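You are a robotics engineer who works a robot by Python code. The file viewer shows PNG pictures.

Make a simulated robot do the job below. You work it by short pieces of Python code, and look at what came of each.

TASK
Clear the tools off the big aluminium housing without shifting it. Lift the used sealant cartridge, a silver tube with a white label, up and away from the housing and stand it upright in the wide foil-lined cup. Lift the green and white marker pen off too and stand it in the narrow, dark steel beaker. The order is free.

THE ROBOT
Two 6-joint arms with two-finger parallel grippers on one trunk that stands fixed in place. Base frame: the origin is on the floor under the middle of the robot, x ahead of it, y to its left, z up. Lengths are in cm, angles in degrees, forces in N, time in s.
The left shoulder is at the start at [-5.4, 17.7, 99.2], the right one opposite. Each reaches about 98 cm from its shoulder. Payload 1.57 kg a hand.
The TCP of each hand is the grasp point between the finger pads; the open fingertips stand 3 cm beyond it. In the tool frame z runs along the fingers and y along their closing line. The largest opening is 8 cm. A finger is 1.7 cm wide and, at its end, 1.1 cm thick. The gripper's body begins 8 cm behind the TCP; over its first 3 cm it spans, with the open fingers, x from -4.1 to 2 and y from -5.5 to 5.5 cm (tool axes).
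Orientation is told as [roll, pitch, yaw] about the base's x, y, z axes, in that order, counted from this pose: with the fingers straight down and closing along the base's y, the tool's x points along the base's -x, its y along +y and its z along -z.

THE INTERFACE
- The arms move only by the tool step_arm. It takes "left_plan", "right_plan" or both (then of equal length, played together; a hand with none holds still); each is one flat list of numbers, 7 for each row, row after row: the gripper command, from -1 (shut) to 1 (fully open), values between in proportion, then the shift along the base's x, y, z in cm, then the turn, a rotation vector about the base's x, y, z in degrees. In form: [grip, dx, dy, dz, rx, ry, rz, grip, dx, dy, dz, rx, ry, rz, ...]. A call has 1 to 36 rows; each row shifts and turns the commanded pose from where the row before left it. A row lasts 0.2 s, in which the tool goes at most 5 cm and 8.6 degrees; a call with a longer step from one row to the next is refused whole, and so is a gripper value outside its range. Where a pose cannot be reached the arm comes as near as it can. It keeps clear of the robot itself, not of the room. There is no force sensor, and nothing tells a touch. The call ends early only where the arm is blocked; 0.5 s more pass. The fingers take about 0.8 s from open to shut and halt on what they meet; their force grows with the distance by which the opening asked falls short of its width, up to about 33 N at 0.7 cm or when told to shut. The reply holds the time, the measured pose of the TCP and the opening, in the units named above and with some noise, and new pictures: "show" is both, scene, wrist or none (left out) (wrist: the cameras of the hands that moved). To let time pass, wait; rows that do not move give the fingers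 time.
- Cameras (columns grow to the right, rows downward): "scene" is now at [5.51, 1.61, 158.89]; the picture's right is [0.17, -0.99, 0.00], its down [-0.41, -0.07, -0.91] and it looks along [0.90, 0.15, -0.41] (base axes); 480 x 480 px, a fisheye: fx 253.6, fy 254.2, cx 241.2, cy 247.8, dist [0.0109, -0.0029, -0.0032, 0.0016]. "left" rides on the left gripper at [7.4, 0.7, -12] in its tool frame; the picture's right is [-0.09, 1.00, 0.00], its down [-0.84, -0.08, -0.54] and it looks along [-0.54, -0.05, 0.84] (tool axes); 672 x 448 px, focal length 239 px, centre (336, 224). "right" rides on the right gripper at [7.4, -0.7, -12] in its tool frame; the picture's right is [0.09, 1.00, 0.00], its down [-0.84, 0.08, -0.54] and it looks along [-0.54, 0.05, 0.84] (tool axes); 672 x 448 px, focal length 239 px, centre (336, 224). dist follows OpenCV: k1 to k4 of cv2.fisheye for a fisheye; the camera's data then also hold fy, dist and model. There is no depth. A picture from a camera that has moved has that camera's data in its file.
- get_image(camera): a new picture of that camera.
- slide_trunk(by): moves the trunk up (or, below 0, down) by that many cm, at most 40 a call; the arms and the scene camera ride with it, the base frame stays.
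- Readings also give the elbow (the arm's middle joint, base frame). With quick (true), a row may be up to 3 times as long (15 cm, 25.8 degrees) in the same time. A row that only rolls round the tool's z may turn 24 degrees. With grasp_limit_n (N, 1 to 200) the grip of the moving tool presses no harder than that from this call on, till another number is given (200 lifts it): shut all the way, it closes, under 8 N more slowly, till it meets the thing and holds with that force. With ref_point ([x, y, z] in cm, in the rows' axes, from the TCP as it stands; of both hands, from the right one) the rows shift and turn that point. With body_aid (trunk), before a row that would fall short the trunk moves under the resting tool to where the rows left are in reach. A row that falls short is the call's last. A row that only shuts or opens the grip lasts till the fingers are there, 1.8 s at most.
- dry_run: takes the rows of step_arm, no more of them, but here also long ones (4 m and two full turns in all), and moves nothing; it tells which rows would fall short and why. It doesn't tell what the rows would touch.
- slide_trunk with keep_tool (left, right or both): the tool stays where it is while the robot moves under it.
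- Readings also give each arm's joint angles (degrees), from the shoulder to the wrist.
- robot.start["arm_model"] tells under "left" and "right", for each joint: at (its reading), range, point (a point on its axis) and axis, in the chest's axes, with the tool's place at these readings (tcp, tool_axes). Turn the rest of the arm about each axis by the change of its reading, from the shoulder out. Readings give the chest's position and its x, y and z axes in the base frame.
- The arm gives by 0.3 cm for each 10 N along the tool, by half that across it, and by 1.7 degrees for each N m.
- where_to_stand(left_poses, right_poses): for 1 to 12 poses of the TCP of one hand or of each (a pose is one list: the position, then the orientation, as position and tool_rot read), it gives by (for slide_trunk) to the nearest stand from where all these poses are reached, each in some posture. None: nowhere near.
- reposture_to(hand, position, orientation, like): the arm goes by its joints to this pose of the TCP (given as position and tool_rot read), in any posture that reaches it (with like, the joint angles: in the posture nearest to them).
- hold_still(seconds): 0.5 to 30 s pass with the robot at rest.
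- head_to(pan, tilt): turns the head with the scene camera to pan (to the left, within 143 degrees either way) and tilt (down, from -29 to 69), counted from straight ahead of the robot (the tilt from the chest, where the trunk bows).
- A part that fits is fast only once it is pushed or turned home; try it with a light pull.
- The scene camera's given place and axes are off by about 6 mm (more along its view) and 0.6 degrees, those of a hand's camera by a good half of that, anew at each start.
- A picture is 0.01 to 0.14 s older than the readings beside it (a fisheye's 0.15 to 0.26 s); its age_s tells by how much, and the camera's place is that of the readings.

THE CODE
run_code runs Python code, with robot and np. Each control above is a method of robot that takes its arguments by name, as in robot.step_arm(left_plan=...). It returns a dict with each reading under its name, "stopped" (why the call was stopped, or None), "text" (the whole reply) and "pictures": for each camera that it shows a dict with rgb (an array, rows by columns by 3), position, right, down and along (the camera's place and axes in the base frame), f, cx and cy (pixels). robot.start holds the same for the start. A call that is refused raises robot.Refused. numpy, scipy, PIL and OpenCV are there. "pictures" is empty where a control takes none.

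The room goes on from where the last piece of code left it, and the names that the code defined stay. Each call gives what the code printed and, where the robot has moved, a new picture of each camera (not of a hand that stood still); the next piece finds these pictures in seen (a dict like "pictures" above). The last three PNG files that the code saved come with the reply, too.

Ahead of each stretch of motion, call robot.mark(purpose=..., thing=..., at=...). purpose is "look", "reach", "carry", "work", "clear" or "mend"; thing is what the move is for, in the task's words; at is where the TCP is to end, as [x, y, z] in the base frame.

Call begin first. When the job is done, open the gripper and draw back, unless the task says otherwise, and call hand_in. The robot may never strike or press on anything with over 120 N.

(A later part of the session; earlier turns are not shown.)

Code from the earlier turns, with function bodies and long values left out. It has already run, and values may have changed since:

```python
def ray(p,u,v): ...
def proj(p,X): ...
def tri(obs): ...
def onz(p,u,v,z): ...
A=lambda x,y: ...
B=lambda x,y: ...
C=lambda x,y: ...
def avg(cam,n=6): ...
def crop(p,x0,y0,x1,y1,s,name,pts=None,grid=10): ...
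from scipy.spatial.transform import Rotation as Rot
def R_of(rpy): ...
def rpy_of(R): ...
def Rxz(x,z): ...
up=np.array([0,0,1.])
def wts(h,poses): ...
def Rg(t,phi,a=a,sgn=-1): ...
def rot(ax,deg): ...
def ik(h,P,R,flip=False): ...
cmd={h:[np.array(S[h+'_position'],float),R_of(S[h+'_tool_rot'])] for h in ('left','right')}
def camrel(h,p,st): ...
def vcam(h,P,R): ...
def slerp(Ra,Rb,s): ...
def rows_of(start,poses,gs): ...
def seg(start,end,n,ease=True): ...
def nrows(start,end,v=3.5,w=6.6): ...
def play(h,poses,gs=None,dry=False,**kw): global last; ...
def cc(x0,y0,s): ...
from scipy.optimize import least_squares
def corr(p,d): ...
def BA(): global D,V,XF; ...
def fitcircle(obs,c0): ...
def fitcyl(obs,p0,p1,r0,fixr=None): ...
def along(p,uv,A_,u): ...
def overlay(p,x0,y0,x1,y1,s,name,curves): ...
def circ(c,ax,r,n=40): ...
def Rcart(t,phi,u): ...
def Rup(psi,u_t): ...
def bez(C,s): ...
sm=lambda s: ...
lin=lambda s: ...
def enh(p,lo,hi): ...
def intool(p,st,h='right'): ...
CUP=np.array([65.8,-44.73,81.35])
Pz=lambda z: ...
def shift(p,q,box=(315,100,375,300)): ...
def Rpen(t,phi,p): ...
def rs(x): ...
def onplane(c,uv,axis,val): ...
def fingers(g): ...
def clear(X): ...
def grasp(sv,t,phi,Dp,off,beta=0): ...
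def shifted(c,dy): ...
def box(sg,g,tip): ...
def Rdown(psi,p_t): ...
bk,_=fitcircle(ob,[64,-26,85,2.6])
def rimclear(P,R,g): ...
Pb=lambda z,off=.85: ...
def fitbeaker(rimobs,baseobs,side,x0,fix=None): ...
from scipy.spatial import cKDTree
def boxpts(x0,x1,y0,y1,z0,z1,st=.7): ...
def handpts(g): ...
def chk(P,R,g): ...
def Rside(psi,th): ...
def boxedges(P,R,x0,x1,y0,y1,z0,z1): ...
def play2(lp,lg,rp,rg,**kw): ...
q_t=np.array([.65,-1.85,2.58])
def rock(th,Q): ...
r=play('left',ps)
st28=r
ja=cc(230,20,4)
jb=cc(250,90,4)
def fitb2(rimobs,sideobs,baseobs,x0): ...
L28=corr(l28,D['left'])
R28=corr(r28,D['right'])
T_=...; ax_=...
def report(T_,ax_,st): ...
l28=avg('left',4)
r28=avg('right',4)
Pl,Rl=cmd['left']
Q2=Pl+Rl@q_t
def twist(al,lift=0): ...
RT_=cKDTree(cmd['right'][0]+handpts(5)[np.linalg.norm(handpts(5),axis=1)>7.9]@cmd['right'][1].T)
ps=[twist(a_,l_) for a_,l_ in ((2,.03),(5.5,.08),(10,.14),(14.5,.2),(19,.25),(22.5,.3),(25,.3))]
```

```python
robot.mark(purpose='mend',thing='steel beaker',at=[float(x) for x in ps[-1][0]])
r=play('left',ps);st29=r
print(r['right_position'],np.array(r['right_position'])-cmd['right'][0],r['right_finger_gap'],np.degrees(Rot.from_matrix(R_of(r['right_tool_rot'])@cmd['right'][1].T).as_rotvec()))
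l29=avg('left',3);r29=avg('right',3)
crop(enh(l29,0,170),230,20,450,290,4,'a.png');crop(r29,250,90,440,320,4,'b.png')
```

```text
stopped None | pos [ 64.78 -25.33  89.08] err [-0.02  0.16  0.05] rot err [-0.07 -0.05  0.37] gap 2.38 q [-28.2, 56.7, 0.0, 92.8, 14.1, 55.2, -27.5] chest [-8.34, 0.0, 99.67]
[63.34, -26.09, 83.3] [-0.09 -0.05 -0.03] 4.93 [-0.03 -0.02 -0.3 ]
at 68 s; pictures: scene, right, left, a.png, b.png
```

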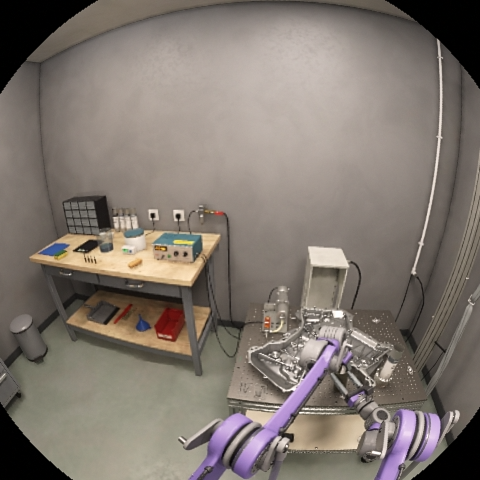

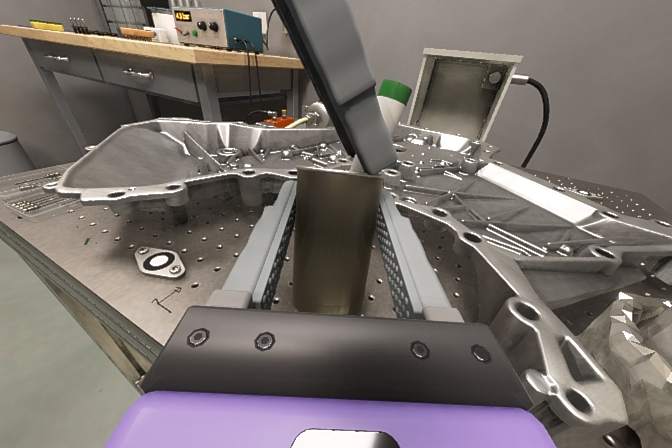

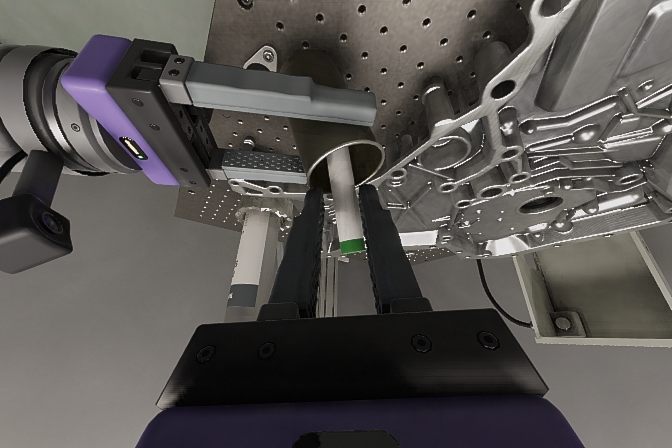

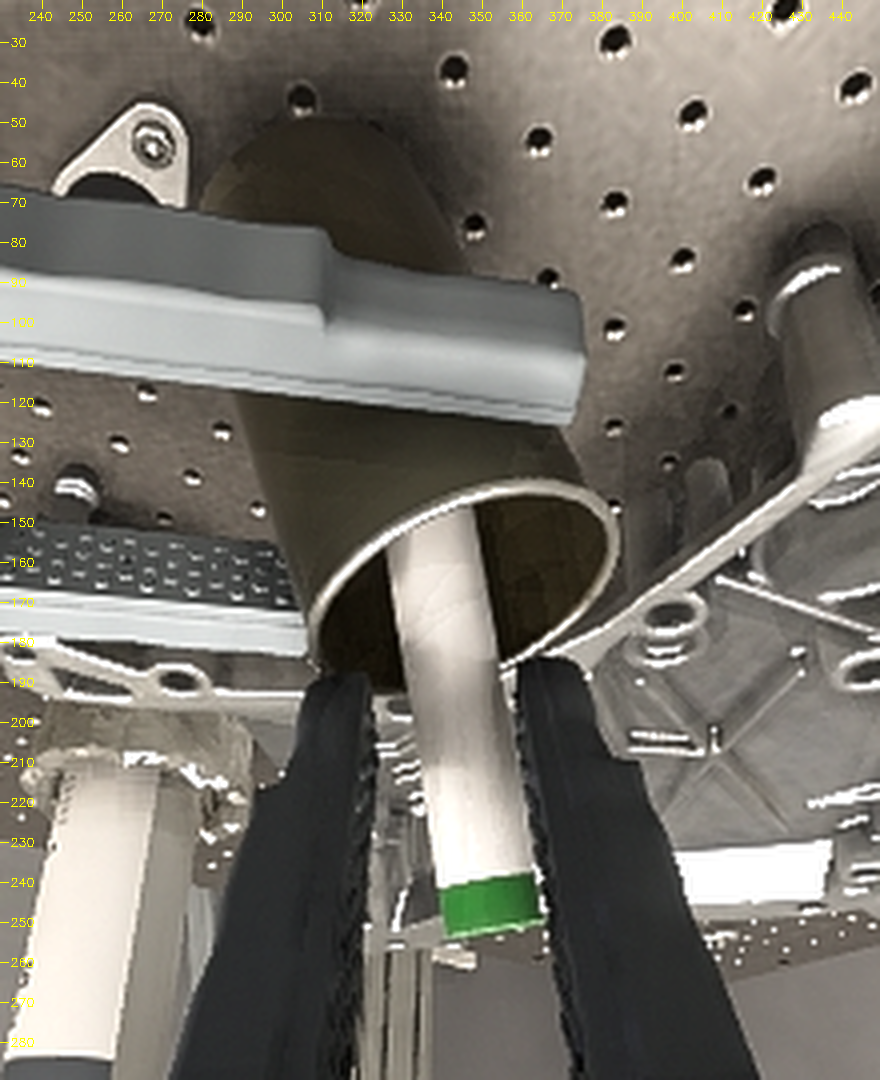

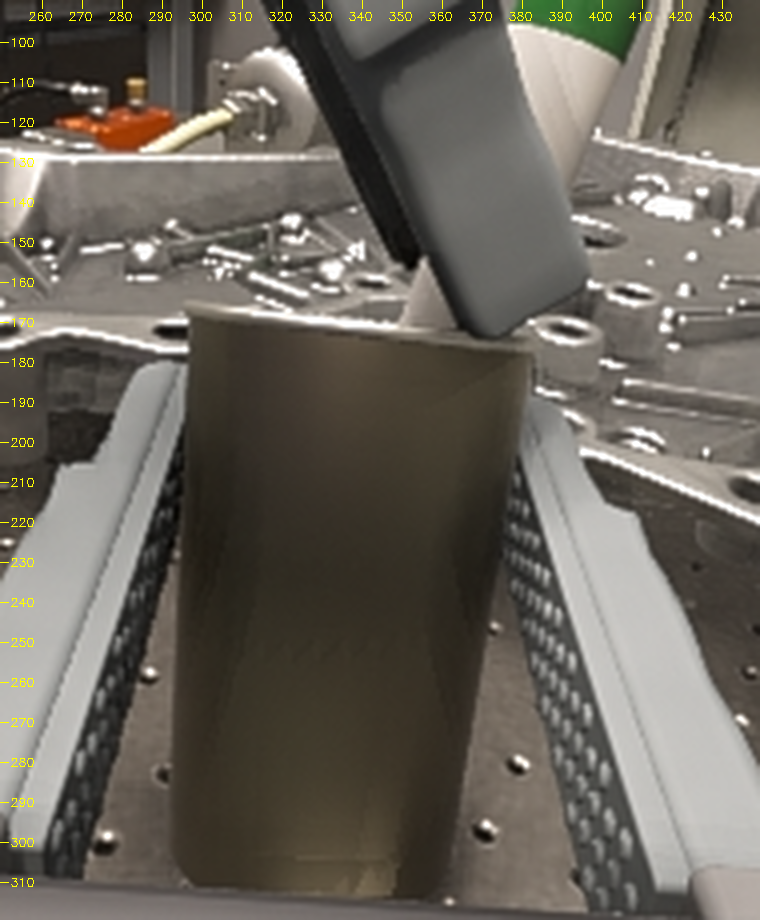

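```python
Pl,Rl=cmd['left'];zt=Rl[:,2]
Pe=Pl-zt*9+[-4,4,1];Re=rot(Rl[:,1],-12)@Rl
ps=[];gs=[]
for i in range(1,10):
    s=i/9;e=.35*s+.65*sm(s)
    ps.append((bez([Pl,Pl-zt*6+ax_*1.5,Pe],e),slerp(Rl,Re,sm((s-.3)/.7))));gs.append(-.4 if i<7 else (-.4+1.4*(i-6)/3))
    print(ps[-1][0],gs[-1],ik('left',*ps[-1]))
print(play('left',ps,gs,dry=True))
robot.mark(purpose='clear',thing='marker pen',at=[float(x) for x in Pe])
r=play('left',ps,gs);st30=r
print(r['right_position'],r['right_finger_gap'])
l30=avg('left',3);r30=avg('right',3)
crop(enh(l30,0,200),200,0,420,220,5,'a.png');crop(r30,250,60,440,320,4,'b.png')
```

```text
[ 64.62 -25.13  89.81] -0.4 (array([-28. ,  55.5,  92.5,  14.3,  55.4, -28.1]), np.float64(62.6))
[ 64.27 -24.51  91.  ] -0.4 (array([-27.8,  53.3,  92.3,  14.4,  55.4, -28.4]), np.float64(62.2))
[ 63.72 -23.66  92.39] -0.4 (array([-27.4,  50.4,  92.5,  14.7,  55.4, -28.9]), np.float64(61.6))
[ 62.95 -22.62  93.79] -0.4 (array([-26.9,  46.3,  94. ,  15.8,  54.5, -29.9]), np.float64(60.4))
[ 61.98 -21.44  95.05] -0.4 (array([-26.1,  41.6,  96.5,  17.8,  52.7, -31.7]), np.float64(58.6))
[ 60.88 -20.22  96.09] -0.4 (array([-25.3,  37. ,  99.4,  20.4,  50.7, -33.9]), np.float64(56.5))
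[ 59.78 -19.06  96.87] 0.0666666666666666 (array([-24.4,  33.1, 102.2,  23.1,  48.8, -36.3]), np.float64(54.4))
[ 58.82 -18.1   97.38] 0.5333333333333332 (array([-23.7,  30.1, 104.3,  25.3,  47.4, -38.2]), np.float64(52.7))
[ 58.19 -17.48  97.66] 0.9999999999999997 (array([-23.3,  28.4, 105.3,  26.4,  47. , -39.2]), np.float64(51.7))
every row is in reach
stopped None | pos [ 58.1  -17.41  97.7 ] err [-0.09  0.07  0.04] rot err [-0.03  0.28  0.25] gap 8.0 q [-23.4, 28.3, 0.0, 105.1, 26.1, 47.0, -38.7] chest [-8.34, -0.02, 99.67]
[63.34, -26.12, 83.3] 4.93
at 70 s; pictures: scene, left, a.png, b.png
```

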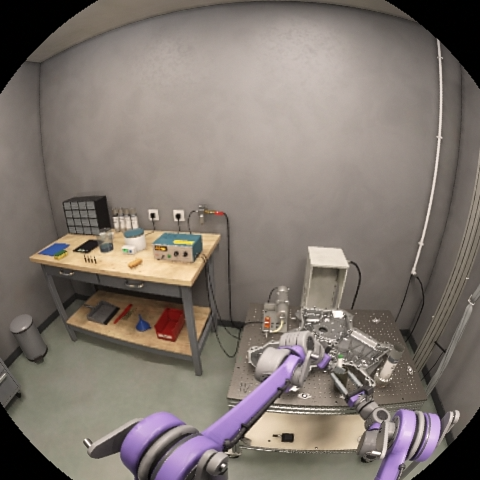

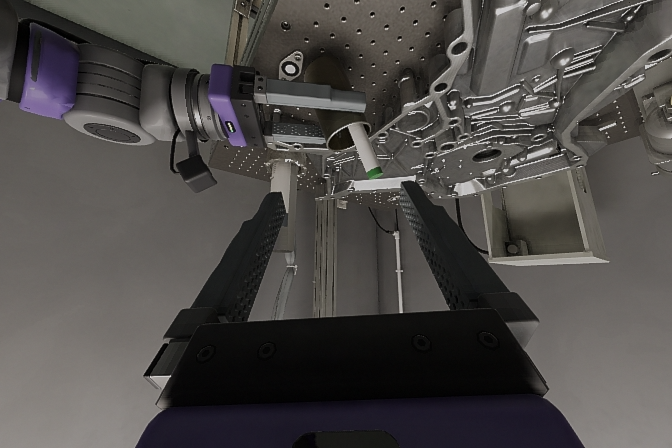

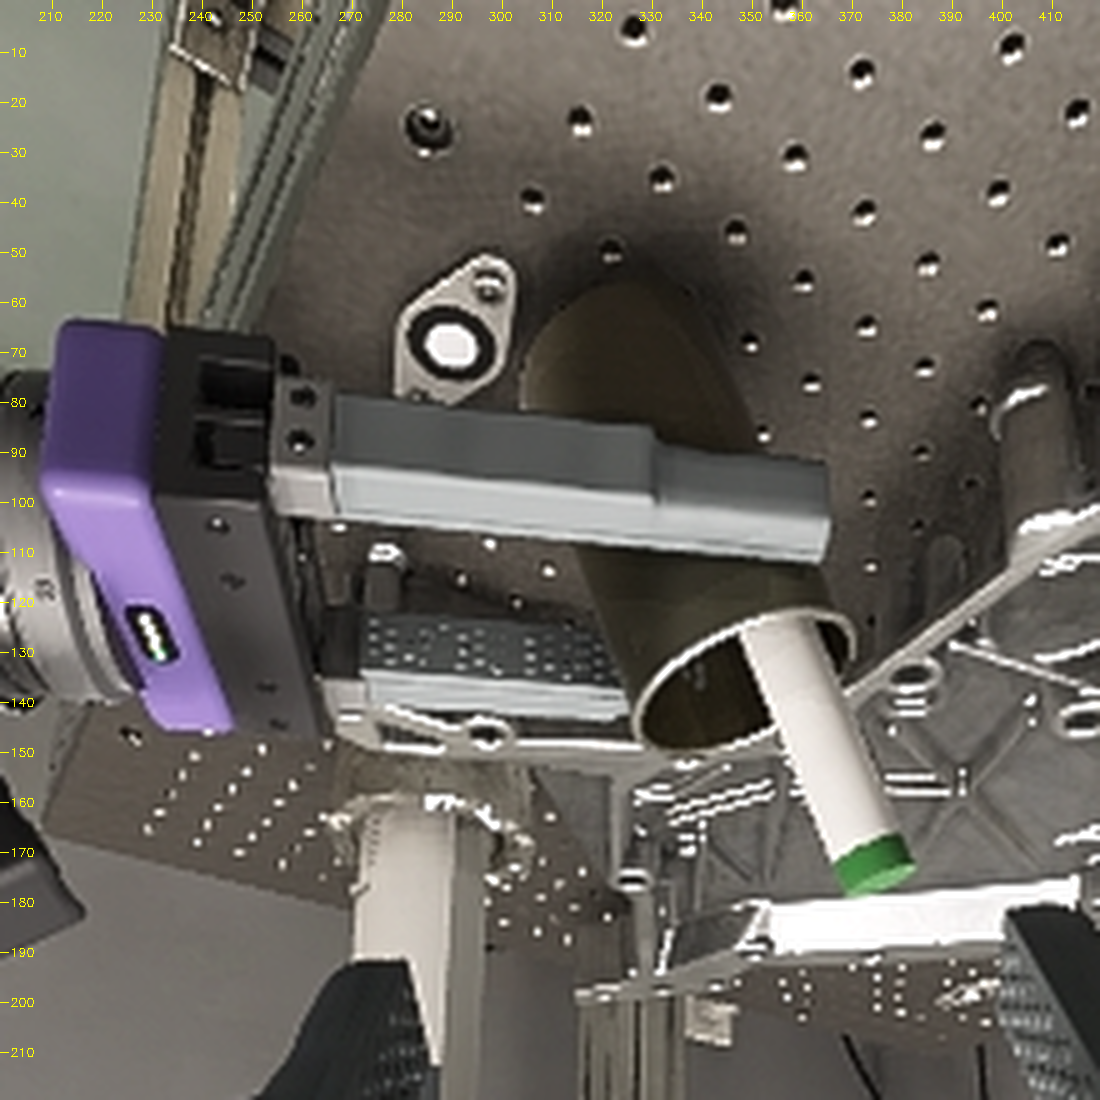

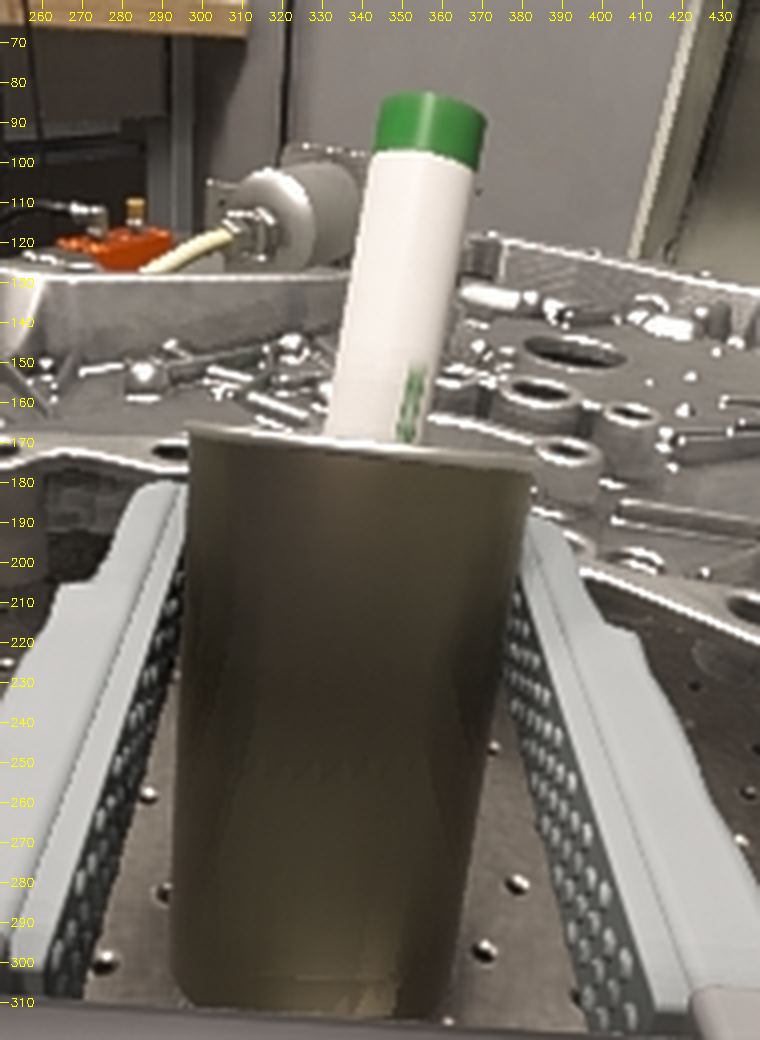

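```python
L29=corr(l29,D['left']);L30=corr(l30,D['left']);R30=corr(r30,D['right']);ka=cc(200,0,5);kb=cc(250,60,4)
T_,ax_=fitb2([(L29,[ja(*q) for q in ((313,645),(345,575),(430,512),(530,485),(600,510),(613,555),(580,610),(520,655))]),(L30,[ka(*q) for q in ((638,725),(665,675),(730,630),(800,612),(848,630),(690,752),(750,742))]),(R30,[kb(*q) for q in ((195,430),(320,441),(450,453),(525,463))])],
 [(L29,[ja(*q) for q in ((240,400),(280,530),(305,600),(565,440),(435,200))]),(L30,[ka(*q) for q in ((577,555),(625,675),(820,575),(745,425))]),(R30,[kb(*q) for q in ((186,520),(178,770),(172,960),(520,550),(480,780),(450,950))])],
 [(L29,[ja(*q) for q in ((207,190),(250,140),(320,119),(390,140))]),(L30,[ka(*q) for q in ((525,375),(560,315),(620,283),(680,300))])],[64.9,-25.2,85.5,.3,.15])
Rr=R_of(st30['right_tool_rot']);Pr_=np.array(st30['right_position'])
B_=T_-ax_*8.82;print('rim',T_,'axis',ax_,'tilt',np.degrees(np.arccos(ax_[2])),'base',B_,'lowest',B_[2]-2.5*np.hypot(*ax_[:2]))
ax_t=Rr.T@ax_;B_t=Rr.T@(B_-Pr_);H_t=B_t+ax_t*(-B_t[0]/ax_t[0]);print(ax_t,B_t,'hinge',H_t,'height',-B_t[0]/ax_t[0])
Hh=-B_t[0]/ax_t[0];h27=np.array([np.cos(np.radians(27)),np.sin(np.radians(27)),0])
R7=Rside(27,-7);th_res=np.degrees(np.arcsin((R7@ax_t)@h27));print('residual',th_res)
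ZT=76.03;E=np.r_[63.9,-25.95,ZT]+2.5*h27
def hinge(th):
    t=np.radians(th);a_=up*np.cos(t)+h27*np.sin(t);f_=h27*np.cos(t)-up*np.sin(t);return E-2.5*f_+Hh*a_
pz=lambda th,dz:(hinge(th)+[0,0,dz]-R7@H_t,R7)
ps=seg(cmd['right'],pz(th_res,.45),4)+[pz(th_res,.15),pz(th_res*.93,-.1),pz(th_res*.7,-.2),pz(th_res*.42,-.2),pz(th_res*.15,-.2),pz(0,-.15)]
LT_=cKDTree(cmd['left'][0]+handpts(8)@cmd['left'][1].T)
for q in ps: print(q[0],chk(*q,5),ik('right',*q)[0])
print(play('right',ps,dry=True))
```

```text
[ 0.9 -0.6 -0.5 -0.1 -0.4  0.4  0.1 -0.2  0.3  0.8  1.2  1.3  0.6 -1.6 -0.8  1.1  0.4  0.3  0.2  0.1  0.6 -0.3 -0.6 -0.3  1.1  1.5 -1.  -1.4  0.   0.   0.7
 -0.4 -0.7 -0.9  0.2 -1.4  0.3 -0.4 -1.   2.5 -0.1 -2.3]
rim [ 65.02 -25.11  85.29] axis [0.31 0.17 0.94] tilt 20.71442025507301 base [ 62.26 -26.57  77.04] lowest 76.16023319916393
[ 0.94 -0.01  0.33] [-6.28 -0.08 -1.  ] hinge [ 0.   -0.13  1.19] height 6.654530148189612
residual 12.2091902794213
[ 63.59 -26.02  83.34] [7.5 1.6 3.  8.6] [ 19.6  56.9 150.6 100.2  47.3  79.3]
[ 63.82 -25.99  83.35] [7.9 1.5 2.5 8.4] [ 19.4  58.5 150.9 103.6  47.7  77. ]
[ 64.06 -25.96  83.36] [8.2 1.4 2.1 8.3] [ 19.2  60.2 151.1 106.9  48.1  74.7]
[ 64.22 -25.94  83.37] [8.5 1.3 1.8 8.3] [ 19.   61.3 151.3 109.2  48.4  73.2]
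[ 64.22 -25.94  83.07] [8.6 1.3 1.5 8.3] [ 19.   61.8 151.4 109.2  48.4  73.2]
[ 64.12 -25.99  82.8 ] [8.8 1.3 1.2 8.3] [ 19.1  62.1 151.7 109.2  48.4  73.2]
[ 63.82 -26.14  82.64] [9.1 1.4 1.  8.3] [ 19.3  62.3 152.2 109.1  48.7  73.3]
[ 63.45 -26.33  82.54] [9.4 1.3 0.9 8.3] [ 19.7  62.3 152.8 109.   49.   73.4]
[ 63.1  -26.51  82.42] [9.8 1.3 0.8 8.4] [ 19.9  62.4 153.3 109.   49.2  73.6]
[ 62.91 -26.6   82.39] [10.   1.3  0.8  8.4] [ 20.1  62.3 153.6 108.9  49.4  73.6]
every row is in reach
at 70 s; pictures: scene
```

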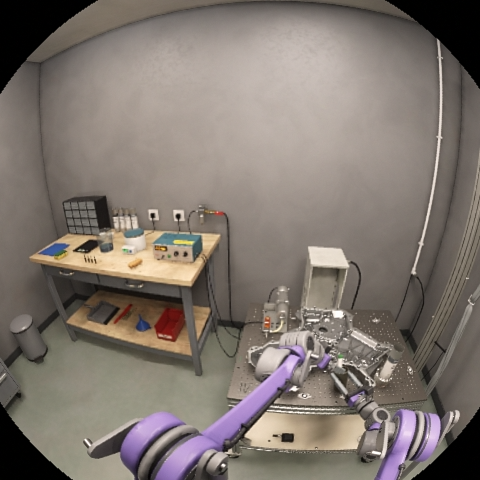

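```python
robot.mark(purpose='mend',thing='steel beaker',at=[float(x) for x in ps[-1][0]])
r=play('right',ps);st31=r
l31=avg('left',3);r31=avg('right',3);L31=corr(l31,D['left']);R31=corr(r31,D['right'])
cur=[circ([63.9,-25.95,76.03],up,2.5),circ([63.9,-25.95,84.85],up,2.61)]
overlay(L31,200,0,420,220,5,'a.png',cur);overlay(R31,250,60,440,320,4,'b.png',cur)
```

```text
stopped None | pos [ 62.71 -26.6   82.56] err [-0.2   0.    0.17] rot err [ 0.61 -0.12  0.23] gap 4.93 q [20.3, 62.4, 0.0, 153.8, 109.3, 49.8, 74.0] chest [-8.39, -0.03, 99.52]
at 72 s; pictures: scene, right, a.png, b.png
```

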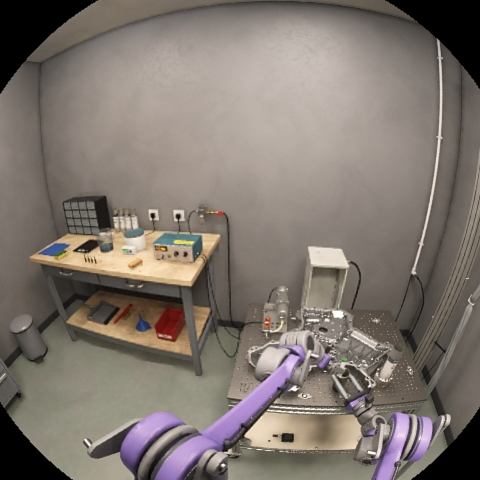

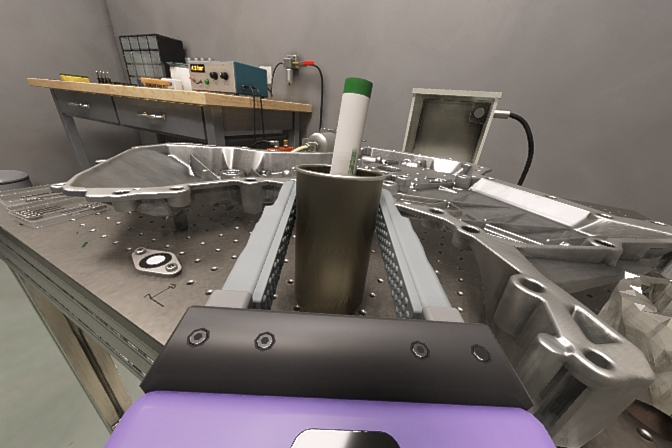

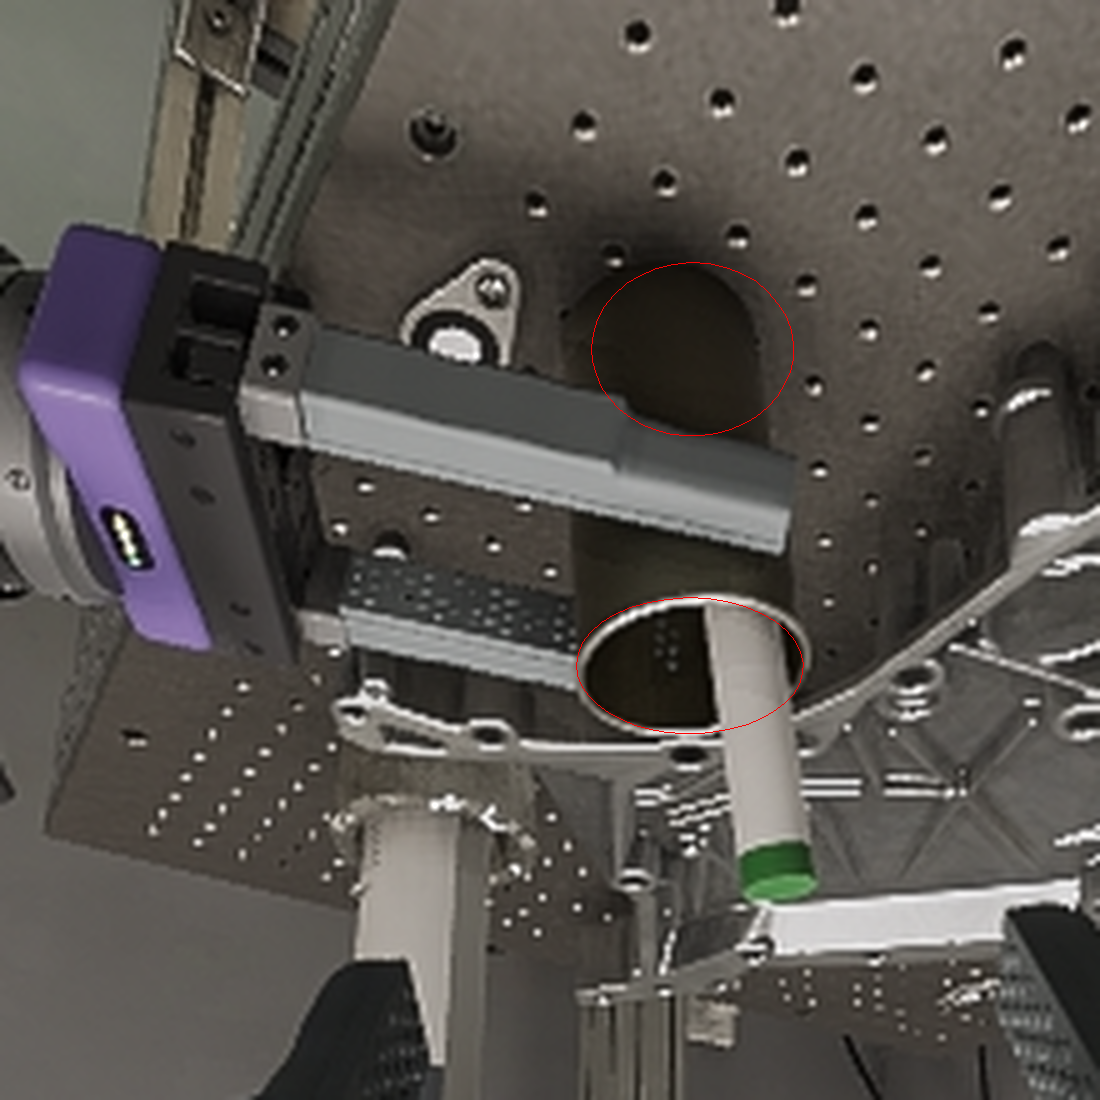

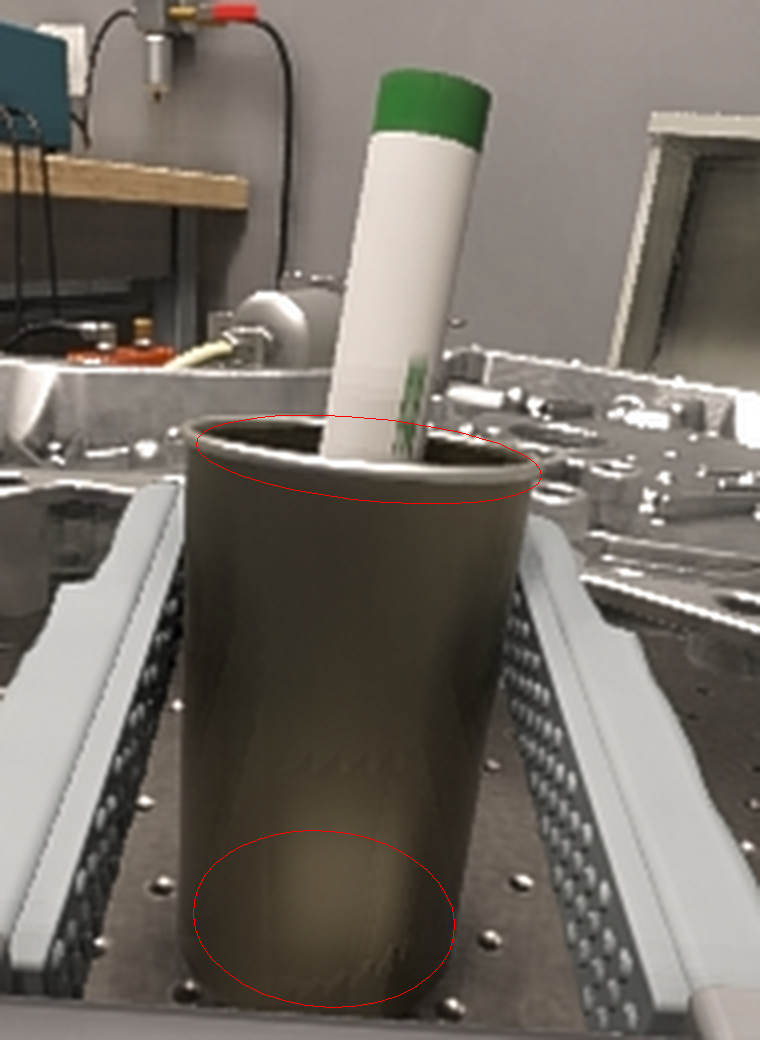

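```python
Pr_,Rr=cmd['right']
robot.mark(purpose='clear',thing='steel beaker',at=[float(x) for x in Pr_-h27*9.5+[0,0,5]])
r=play('right',[(Pr_+[0,0,.1],Rr),(Pr_+[0,0,.15],Rr),(Pr_+[0,0,.2],Rr)],[.35,.6,.8]);st32=r
l32=avg('left',3);r32=avg('right',3);L32=corr(l32,D['left']);R32=corr(r32,D['right'])
overlay(L32,200,0,420,220,5,'a.png',cur);overlay(R32,250,60,440,320,4,'b.png',cur)
```

```text
stopped None | pos [ 62.89 -26.74  82.49] err [-0.02 -0.14 -0.1 ] rot err [0.26 0.14 0.12] gap 7.24 q [20.4, 62.0, 0.0, 153.3, 108.6, 49.8, 74.2] chest [-8.28, 0.02, 99.68]
at 73 s; pictures: scene, right, a.png, b.png
```

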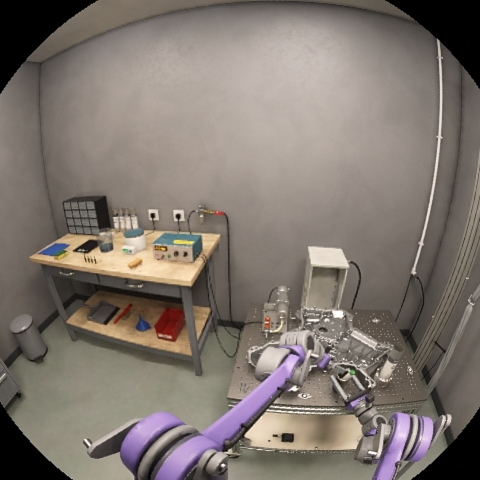

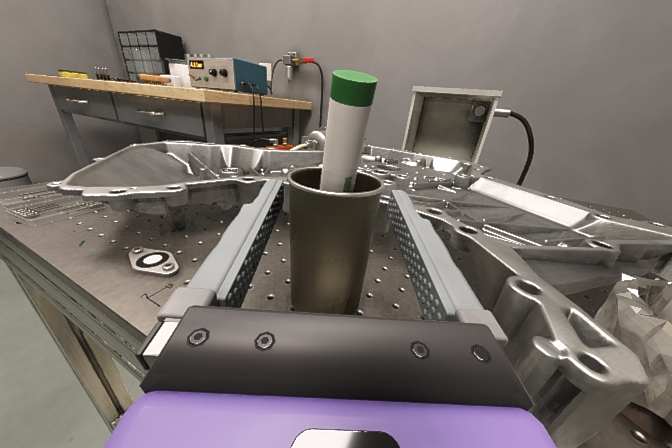

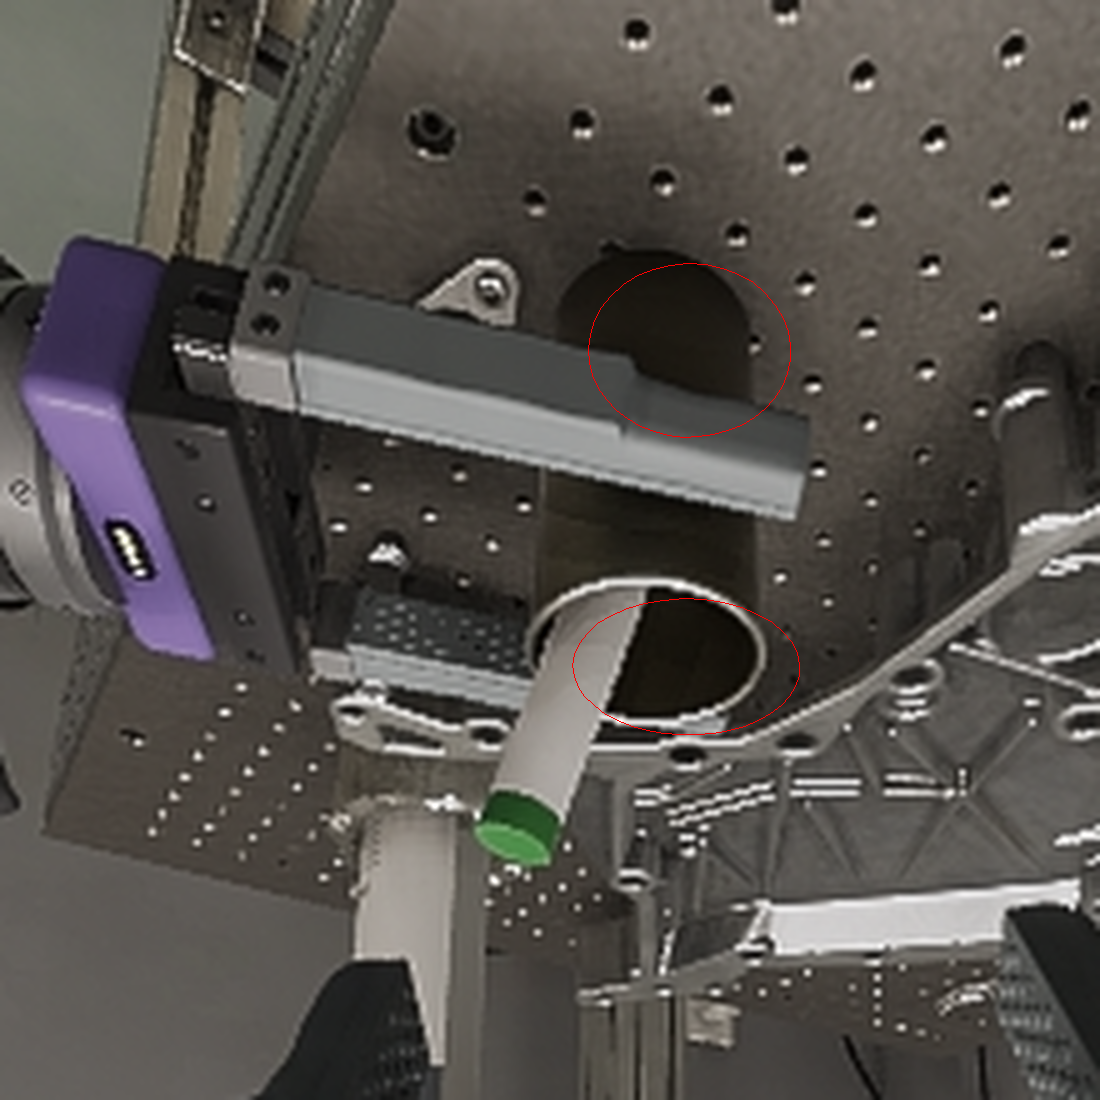

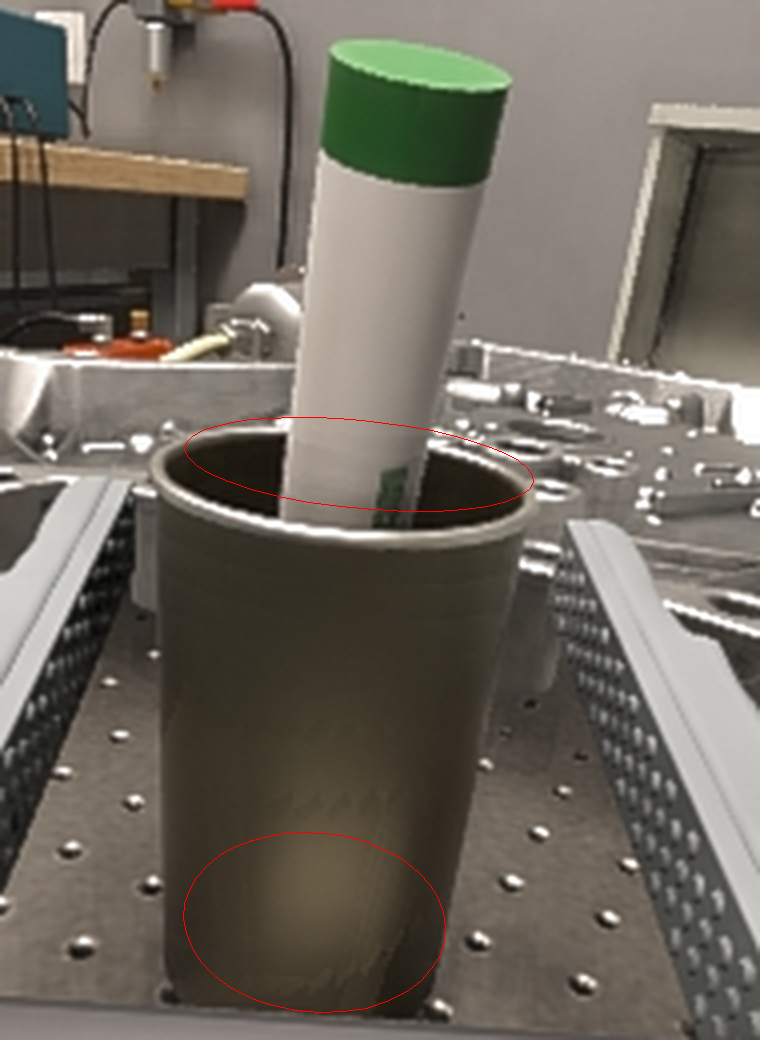

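```python
Pr_,Rr=cmd['right'];Pe=Pr_-h27*12+[0,0,6]
ps=[];gs=[]
for i in range(1,9):
    s=i/8;e=.35*s+.65*sm(s)
    ps.append((bez([Pr_,Pr_-h27*7+[0,0,1.5],Pe],e),Rr));gs.append(.8 if i<5 else 1.)
    print(ps[-1][0],chk(*ps[-1],8),ik('right',*ps[-1])[0])
print(play('right',ps,gs,dry=True))
robot.mark(purpose='clear',thing='steel beaker',at=[float(x) for x in Pe])
r=play('right',ps,gs);st33=r
l33=avg('left',3);r33=avg('right',3);s33=avg('scene');L33=corr(l33,D['left']);R33=corr(r33,D['right']);S33=corr(s33,D['scene'])
cur=[circ(XF[k],up,.45) for k in ('h1','h2','h3','h4','h5','h7','h8','h9','h10','g1','g2','g3','w1','w2')]+[circ(bk[:3],up,bk[3]),circ(CUP,up,3.36),circ([CUP[0],CUP[1],96.5],up,2.29)]
overlay(L33,200,0,560,290,3.5,'a.png',cur);overlay(R33,120,60,672,330,2.5,'b.png',cur);overlay(S33,240,290,420,410,6,'c.png',cur)
```

```text
[ 62.03 -27.06  82.82] [10.5  1.4  1.2  8.4] [ 20.9  61.4 154.5 108.7  50.1  74. ]
[ 60.62 -27.77  83.26] [11.5  1.9  1.7  8.4] [ 22.2  60.2 156.  108.4  51.4  74.5]
[ 58.91 -28.64  83.94] [10.6  2.4  2.6  9.8] [ 23.8  58.7 157.7 108.   52.9  75.1]
[ 57.12 -29.56  84.84] [9.6 3.3 3.8 9.8] [ 25.7  56.9 159.1 107.5  54.7  75.8]
[ 55.42 -30.42  85.9 ] [8.6 4.4 5.5 9.8] [ 27.5  54.8 160.2 107.2  56.5  76.5]
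[ 53.97 -31.16  87.  ] [7.8 5.6 7.3 9.8] [ 29.2  52.8 160.8 106.9  58.1  77.1]
[ 52.87 -31.72  87.96] [ 7.4  6.6  8.7 10. ] [ 30.5  51.  161.1 106.6  59.3  77.5]
[ 52.22 -32.05  88.59] [ 7.2  7.3  9.6 10.2] [ 31.3  49.8 161.1 106.5  60.1  77.8]
every row is in reach
stopped None | pos [ 52.19 -32.15  88.49] err [-0.03 -0.1  -0.1 ] rot err [0.09 0.39 0.12] gap 8.02 q [31.7, 49.7, 0.0, 161.0, 106.2, 60.5, 78.3] chest [-8.29, 0.02, 99.68]
at 75 s; pictures: scene, right, a.png, b.png, c.png
```

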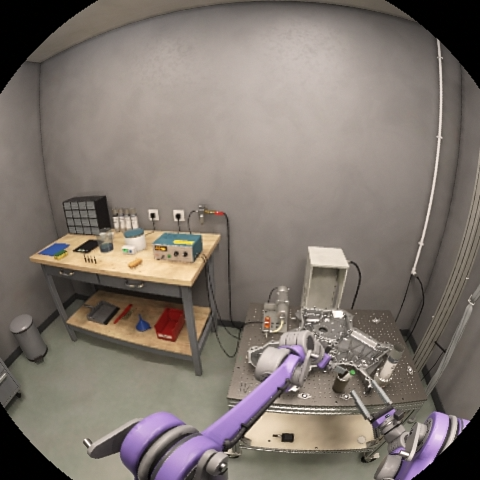

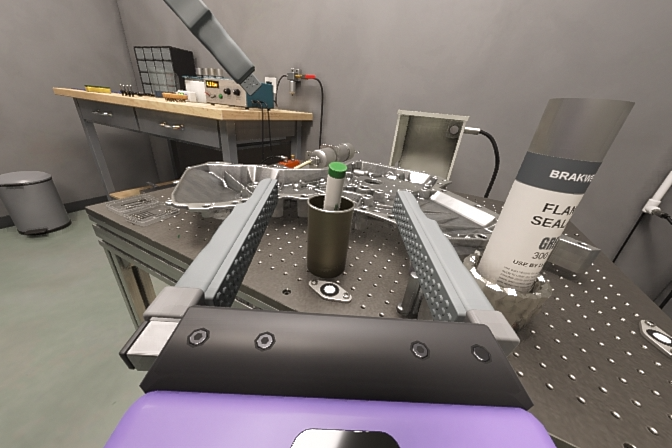

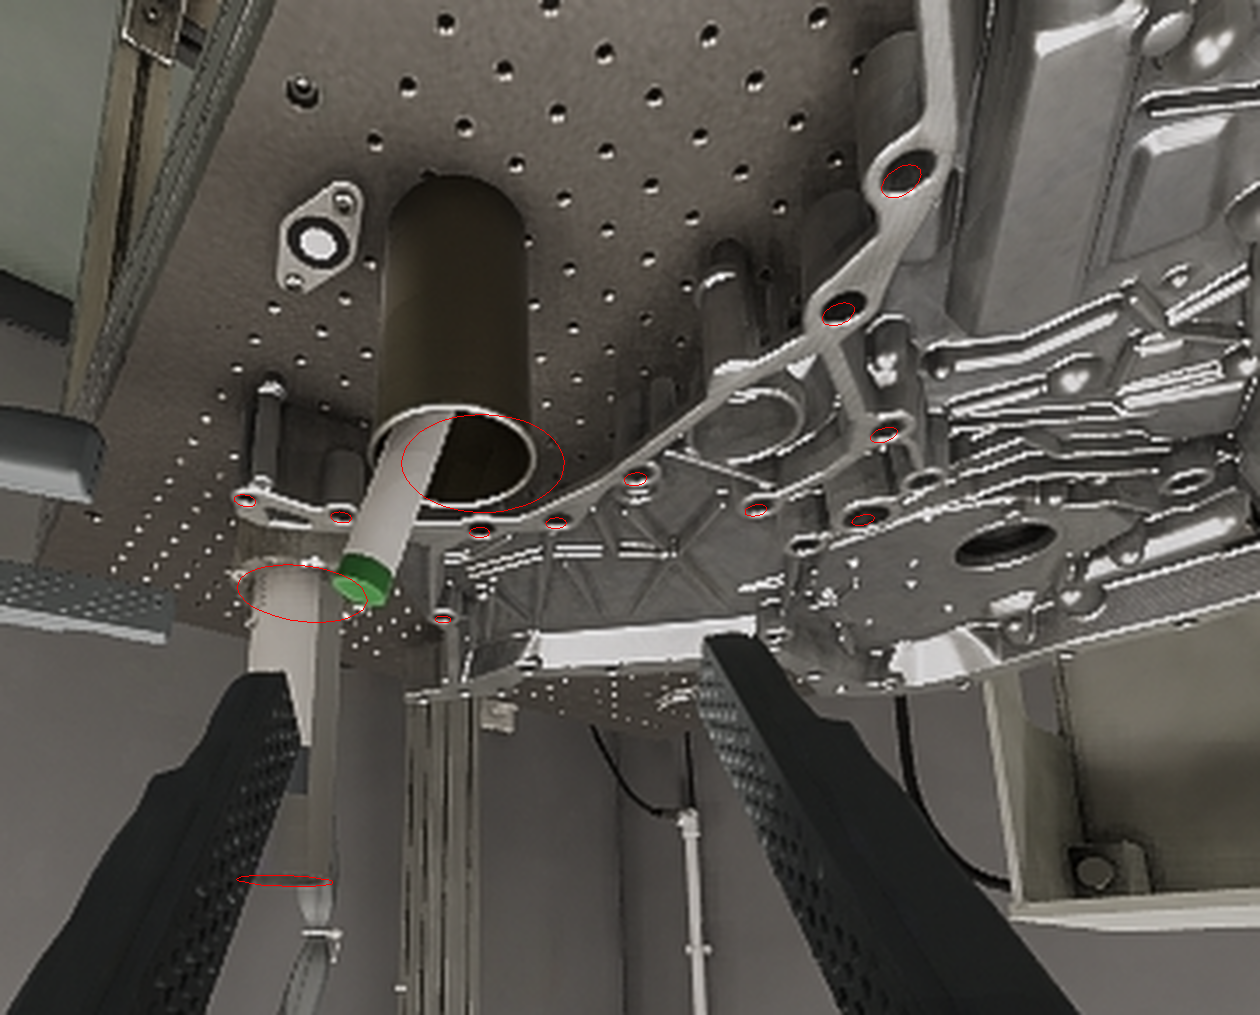

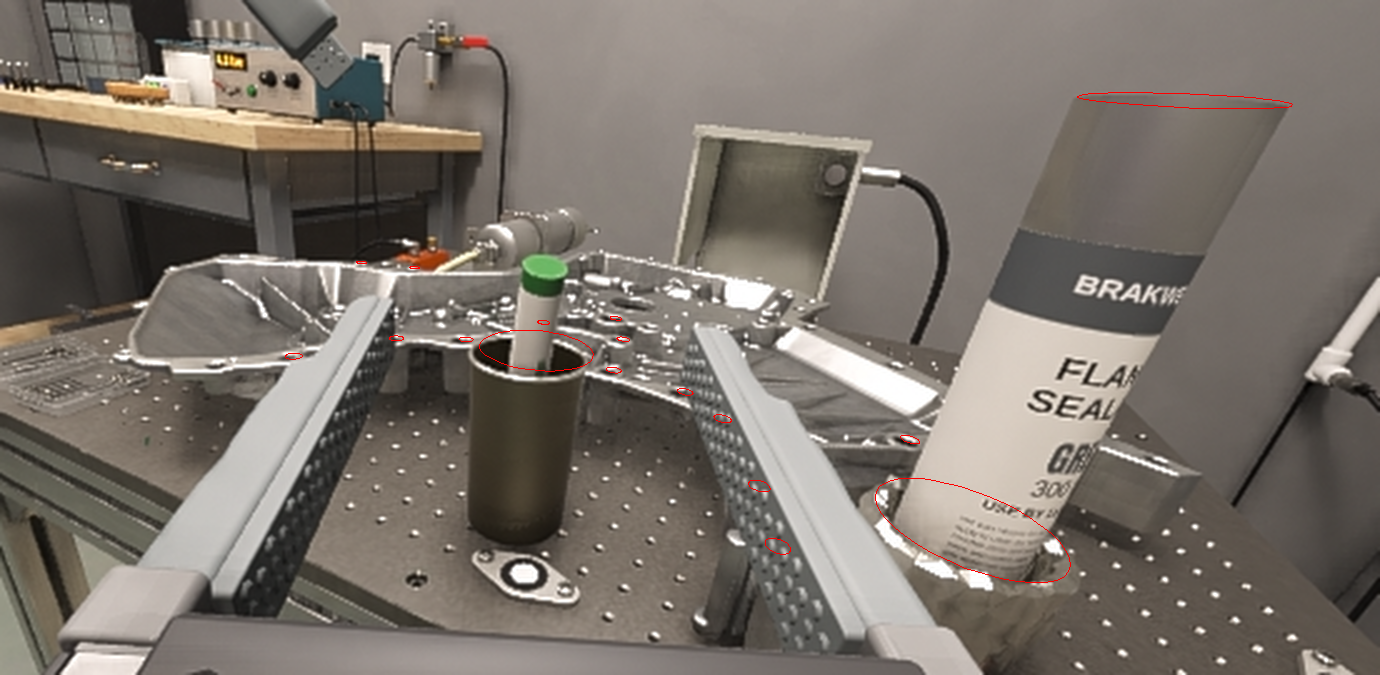

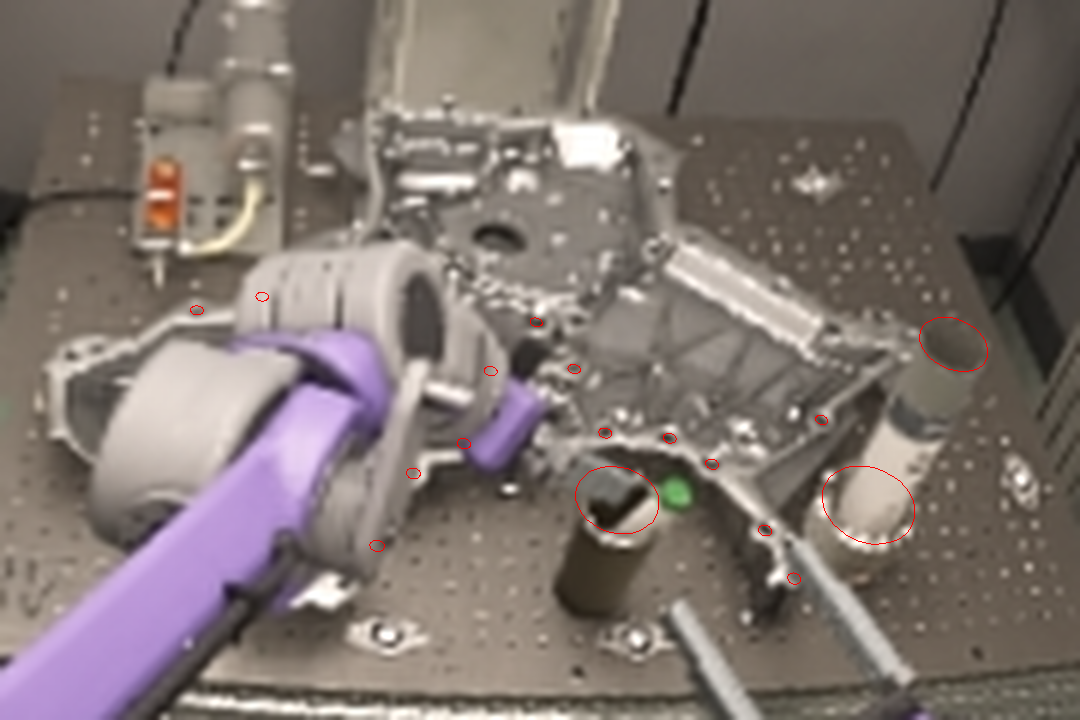

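```python
l34=avg('left',3);r34=avg('right',3)
print('pen/beaker motion px',shift(l33,l34,(290,45,365,180)),shift(r33,r34,(300,155,360,280)))
ma=cc(200,0,3.5);mb=cc(120,60,2.5)
V['l33']=L33;V['r33']=R33
print('beaker rim',fitcircle({'l33':[ma(*q) for q in ((372,450),(395,420),(450,408),(510,422),(535,460),(510,492),(460,505))],'r33':[mb(*q) for q in ((472,360),(500,375),(550,381),(586,367),(490,342))]},[63,-26,84.8,2.6]),'was',bk)
print(st33['left_position'],st33['left_finger_gap'],st33['right_position'],st33['right_finger_gap'])
```

```text
pen/beaker motion px (1.0, array([-0., -0.], dtype=float32)) (1.0, array([ 0.01, -0.  ], dtype=float32))
beaker rim (array([ 62.99, -26.2 ,  84.66,   2.63]), np.float64(0.09499784760201825)) was [ 63.93 -25.87  84.75   2.66]
[58.16, -17.49, 97.74] 8.0 [52.19, -32.15, 88.49] 8.02
at 75 s; pictures: none, as the robot has not moved
```

Request:
hand_in()

```text
Handed in.
```

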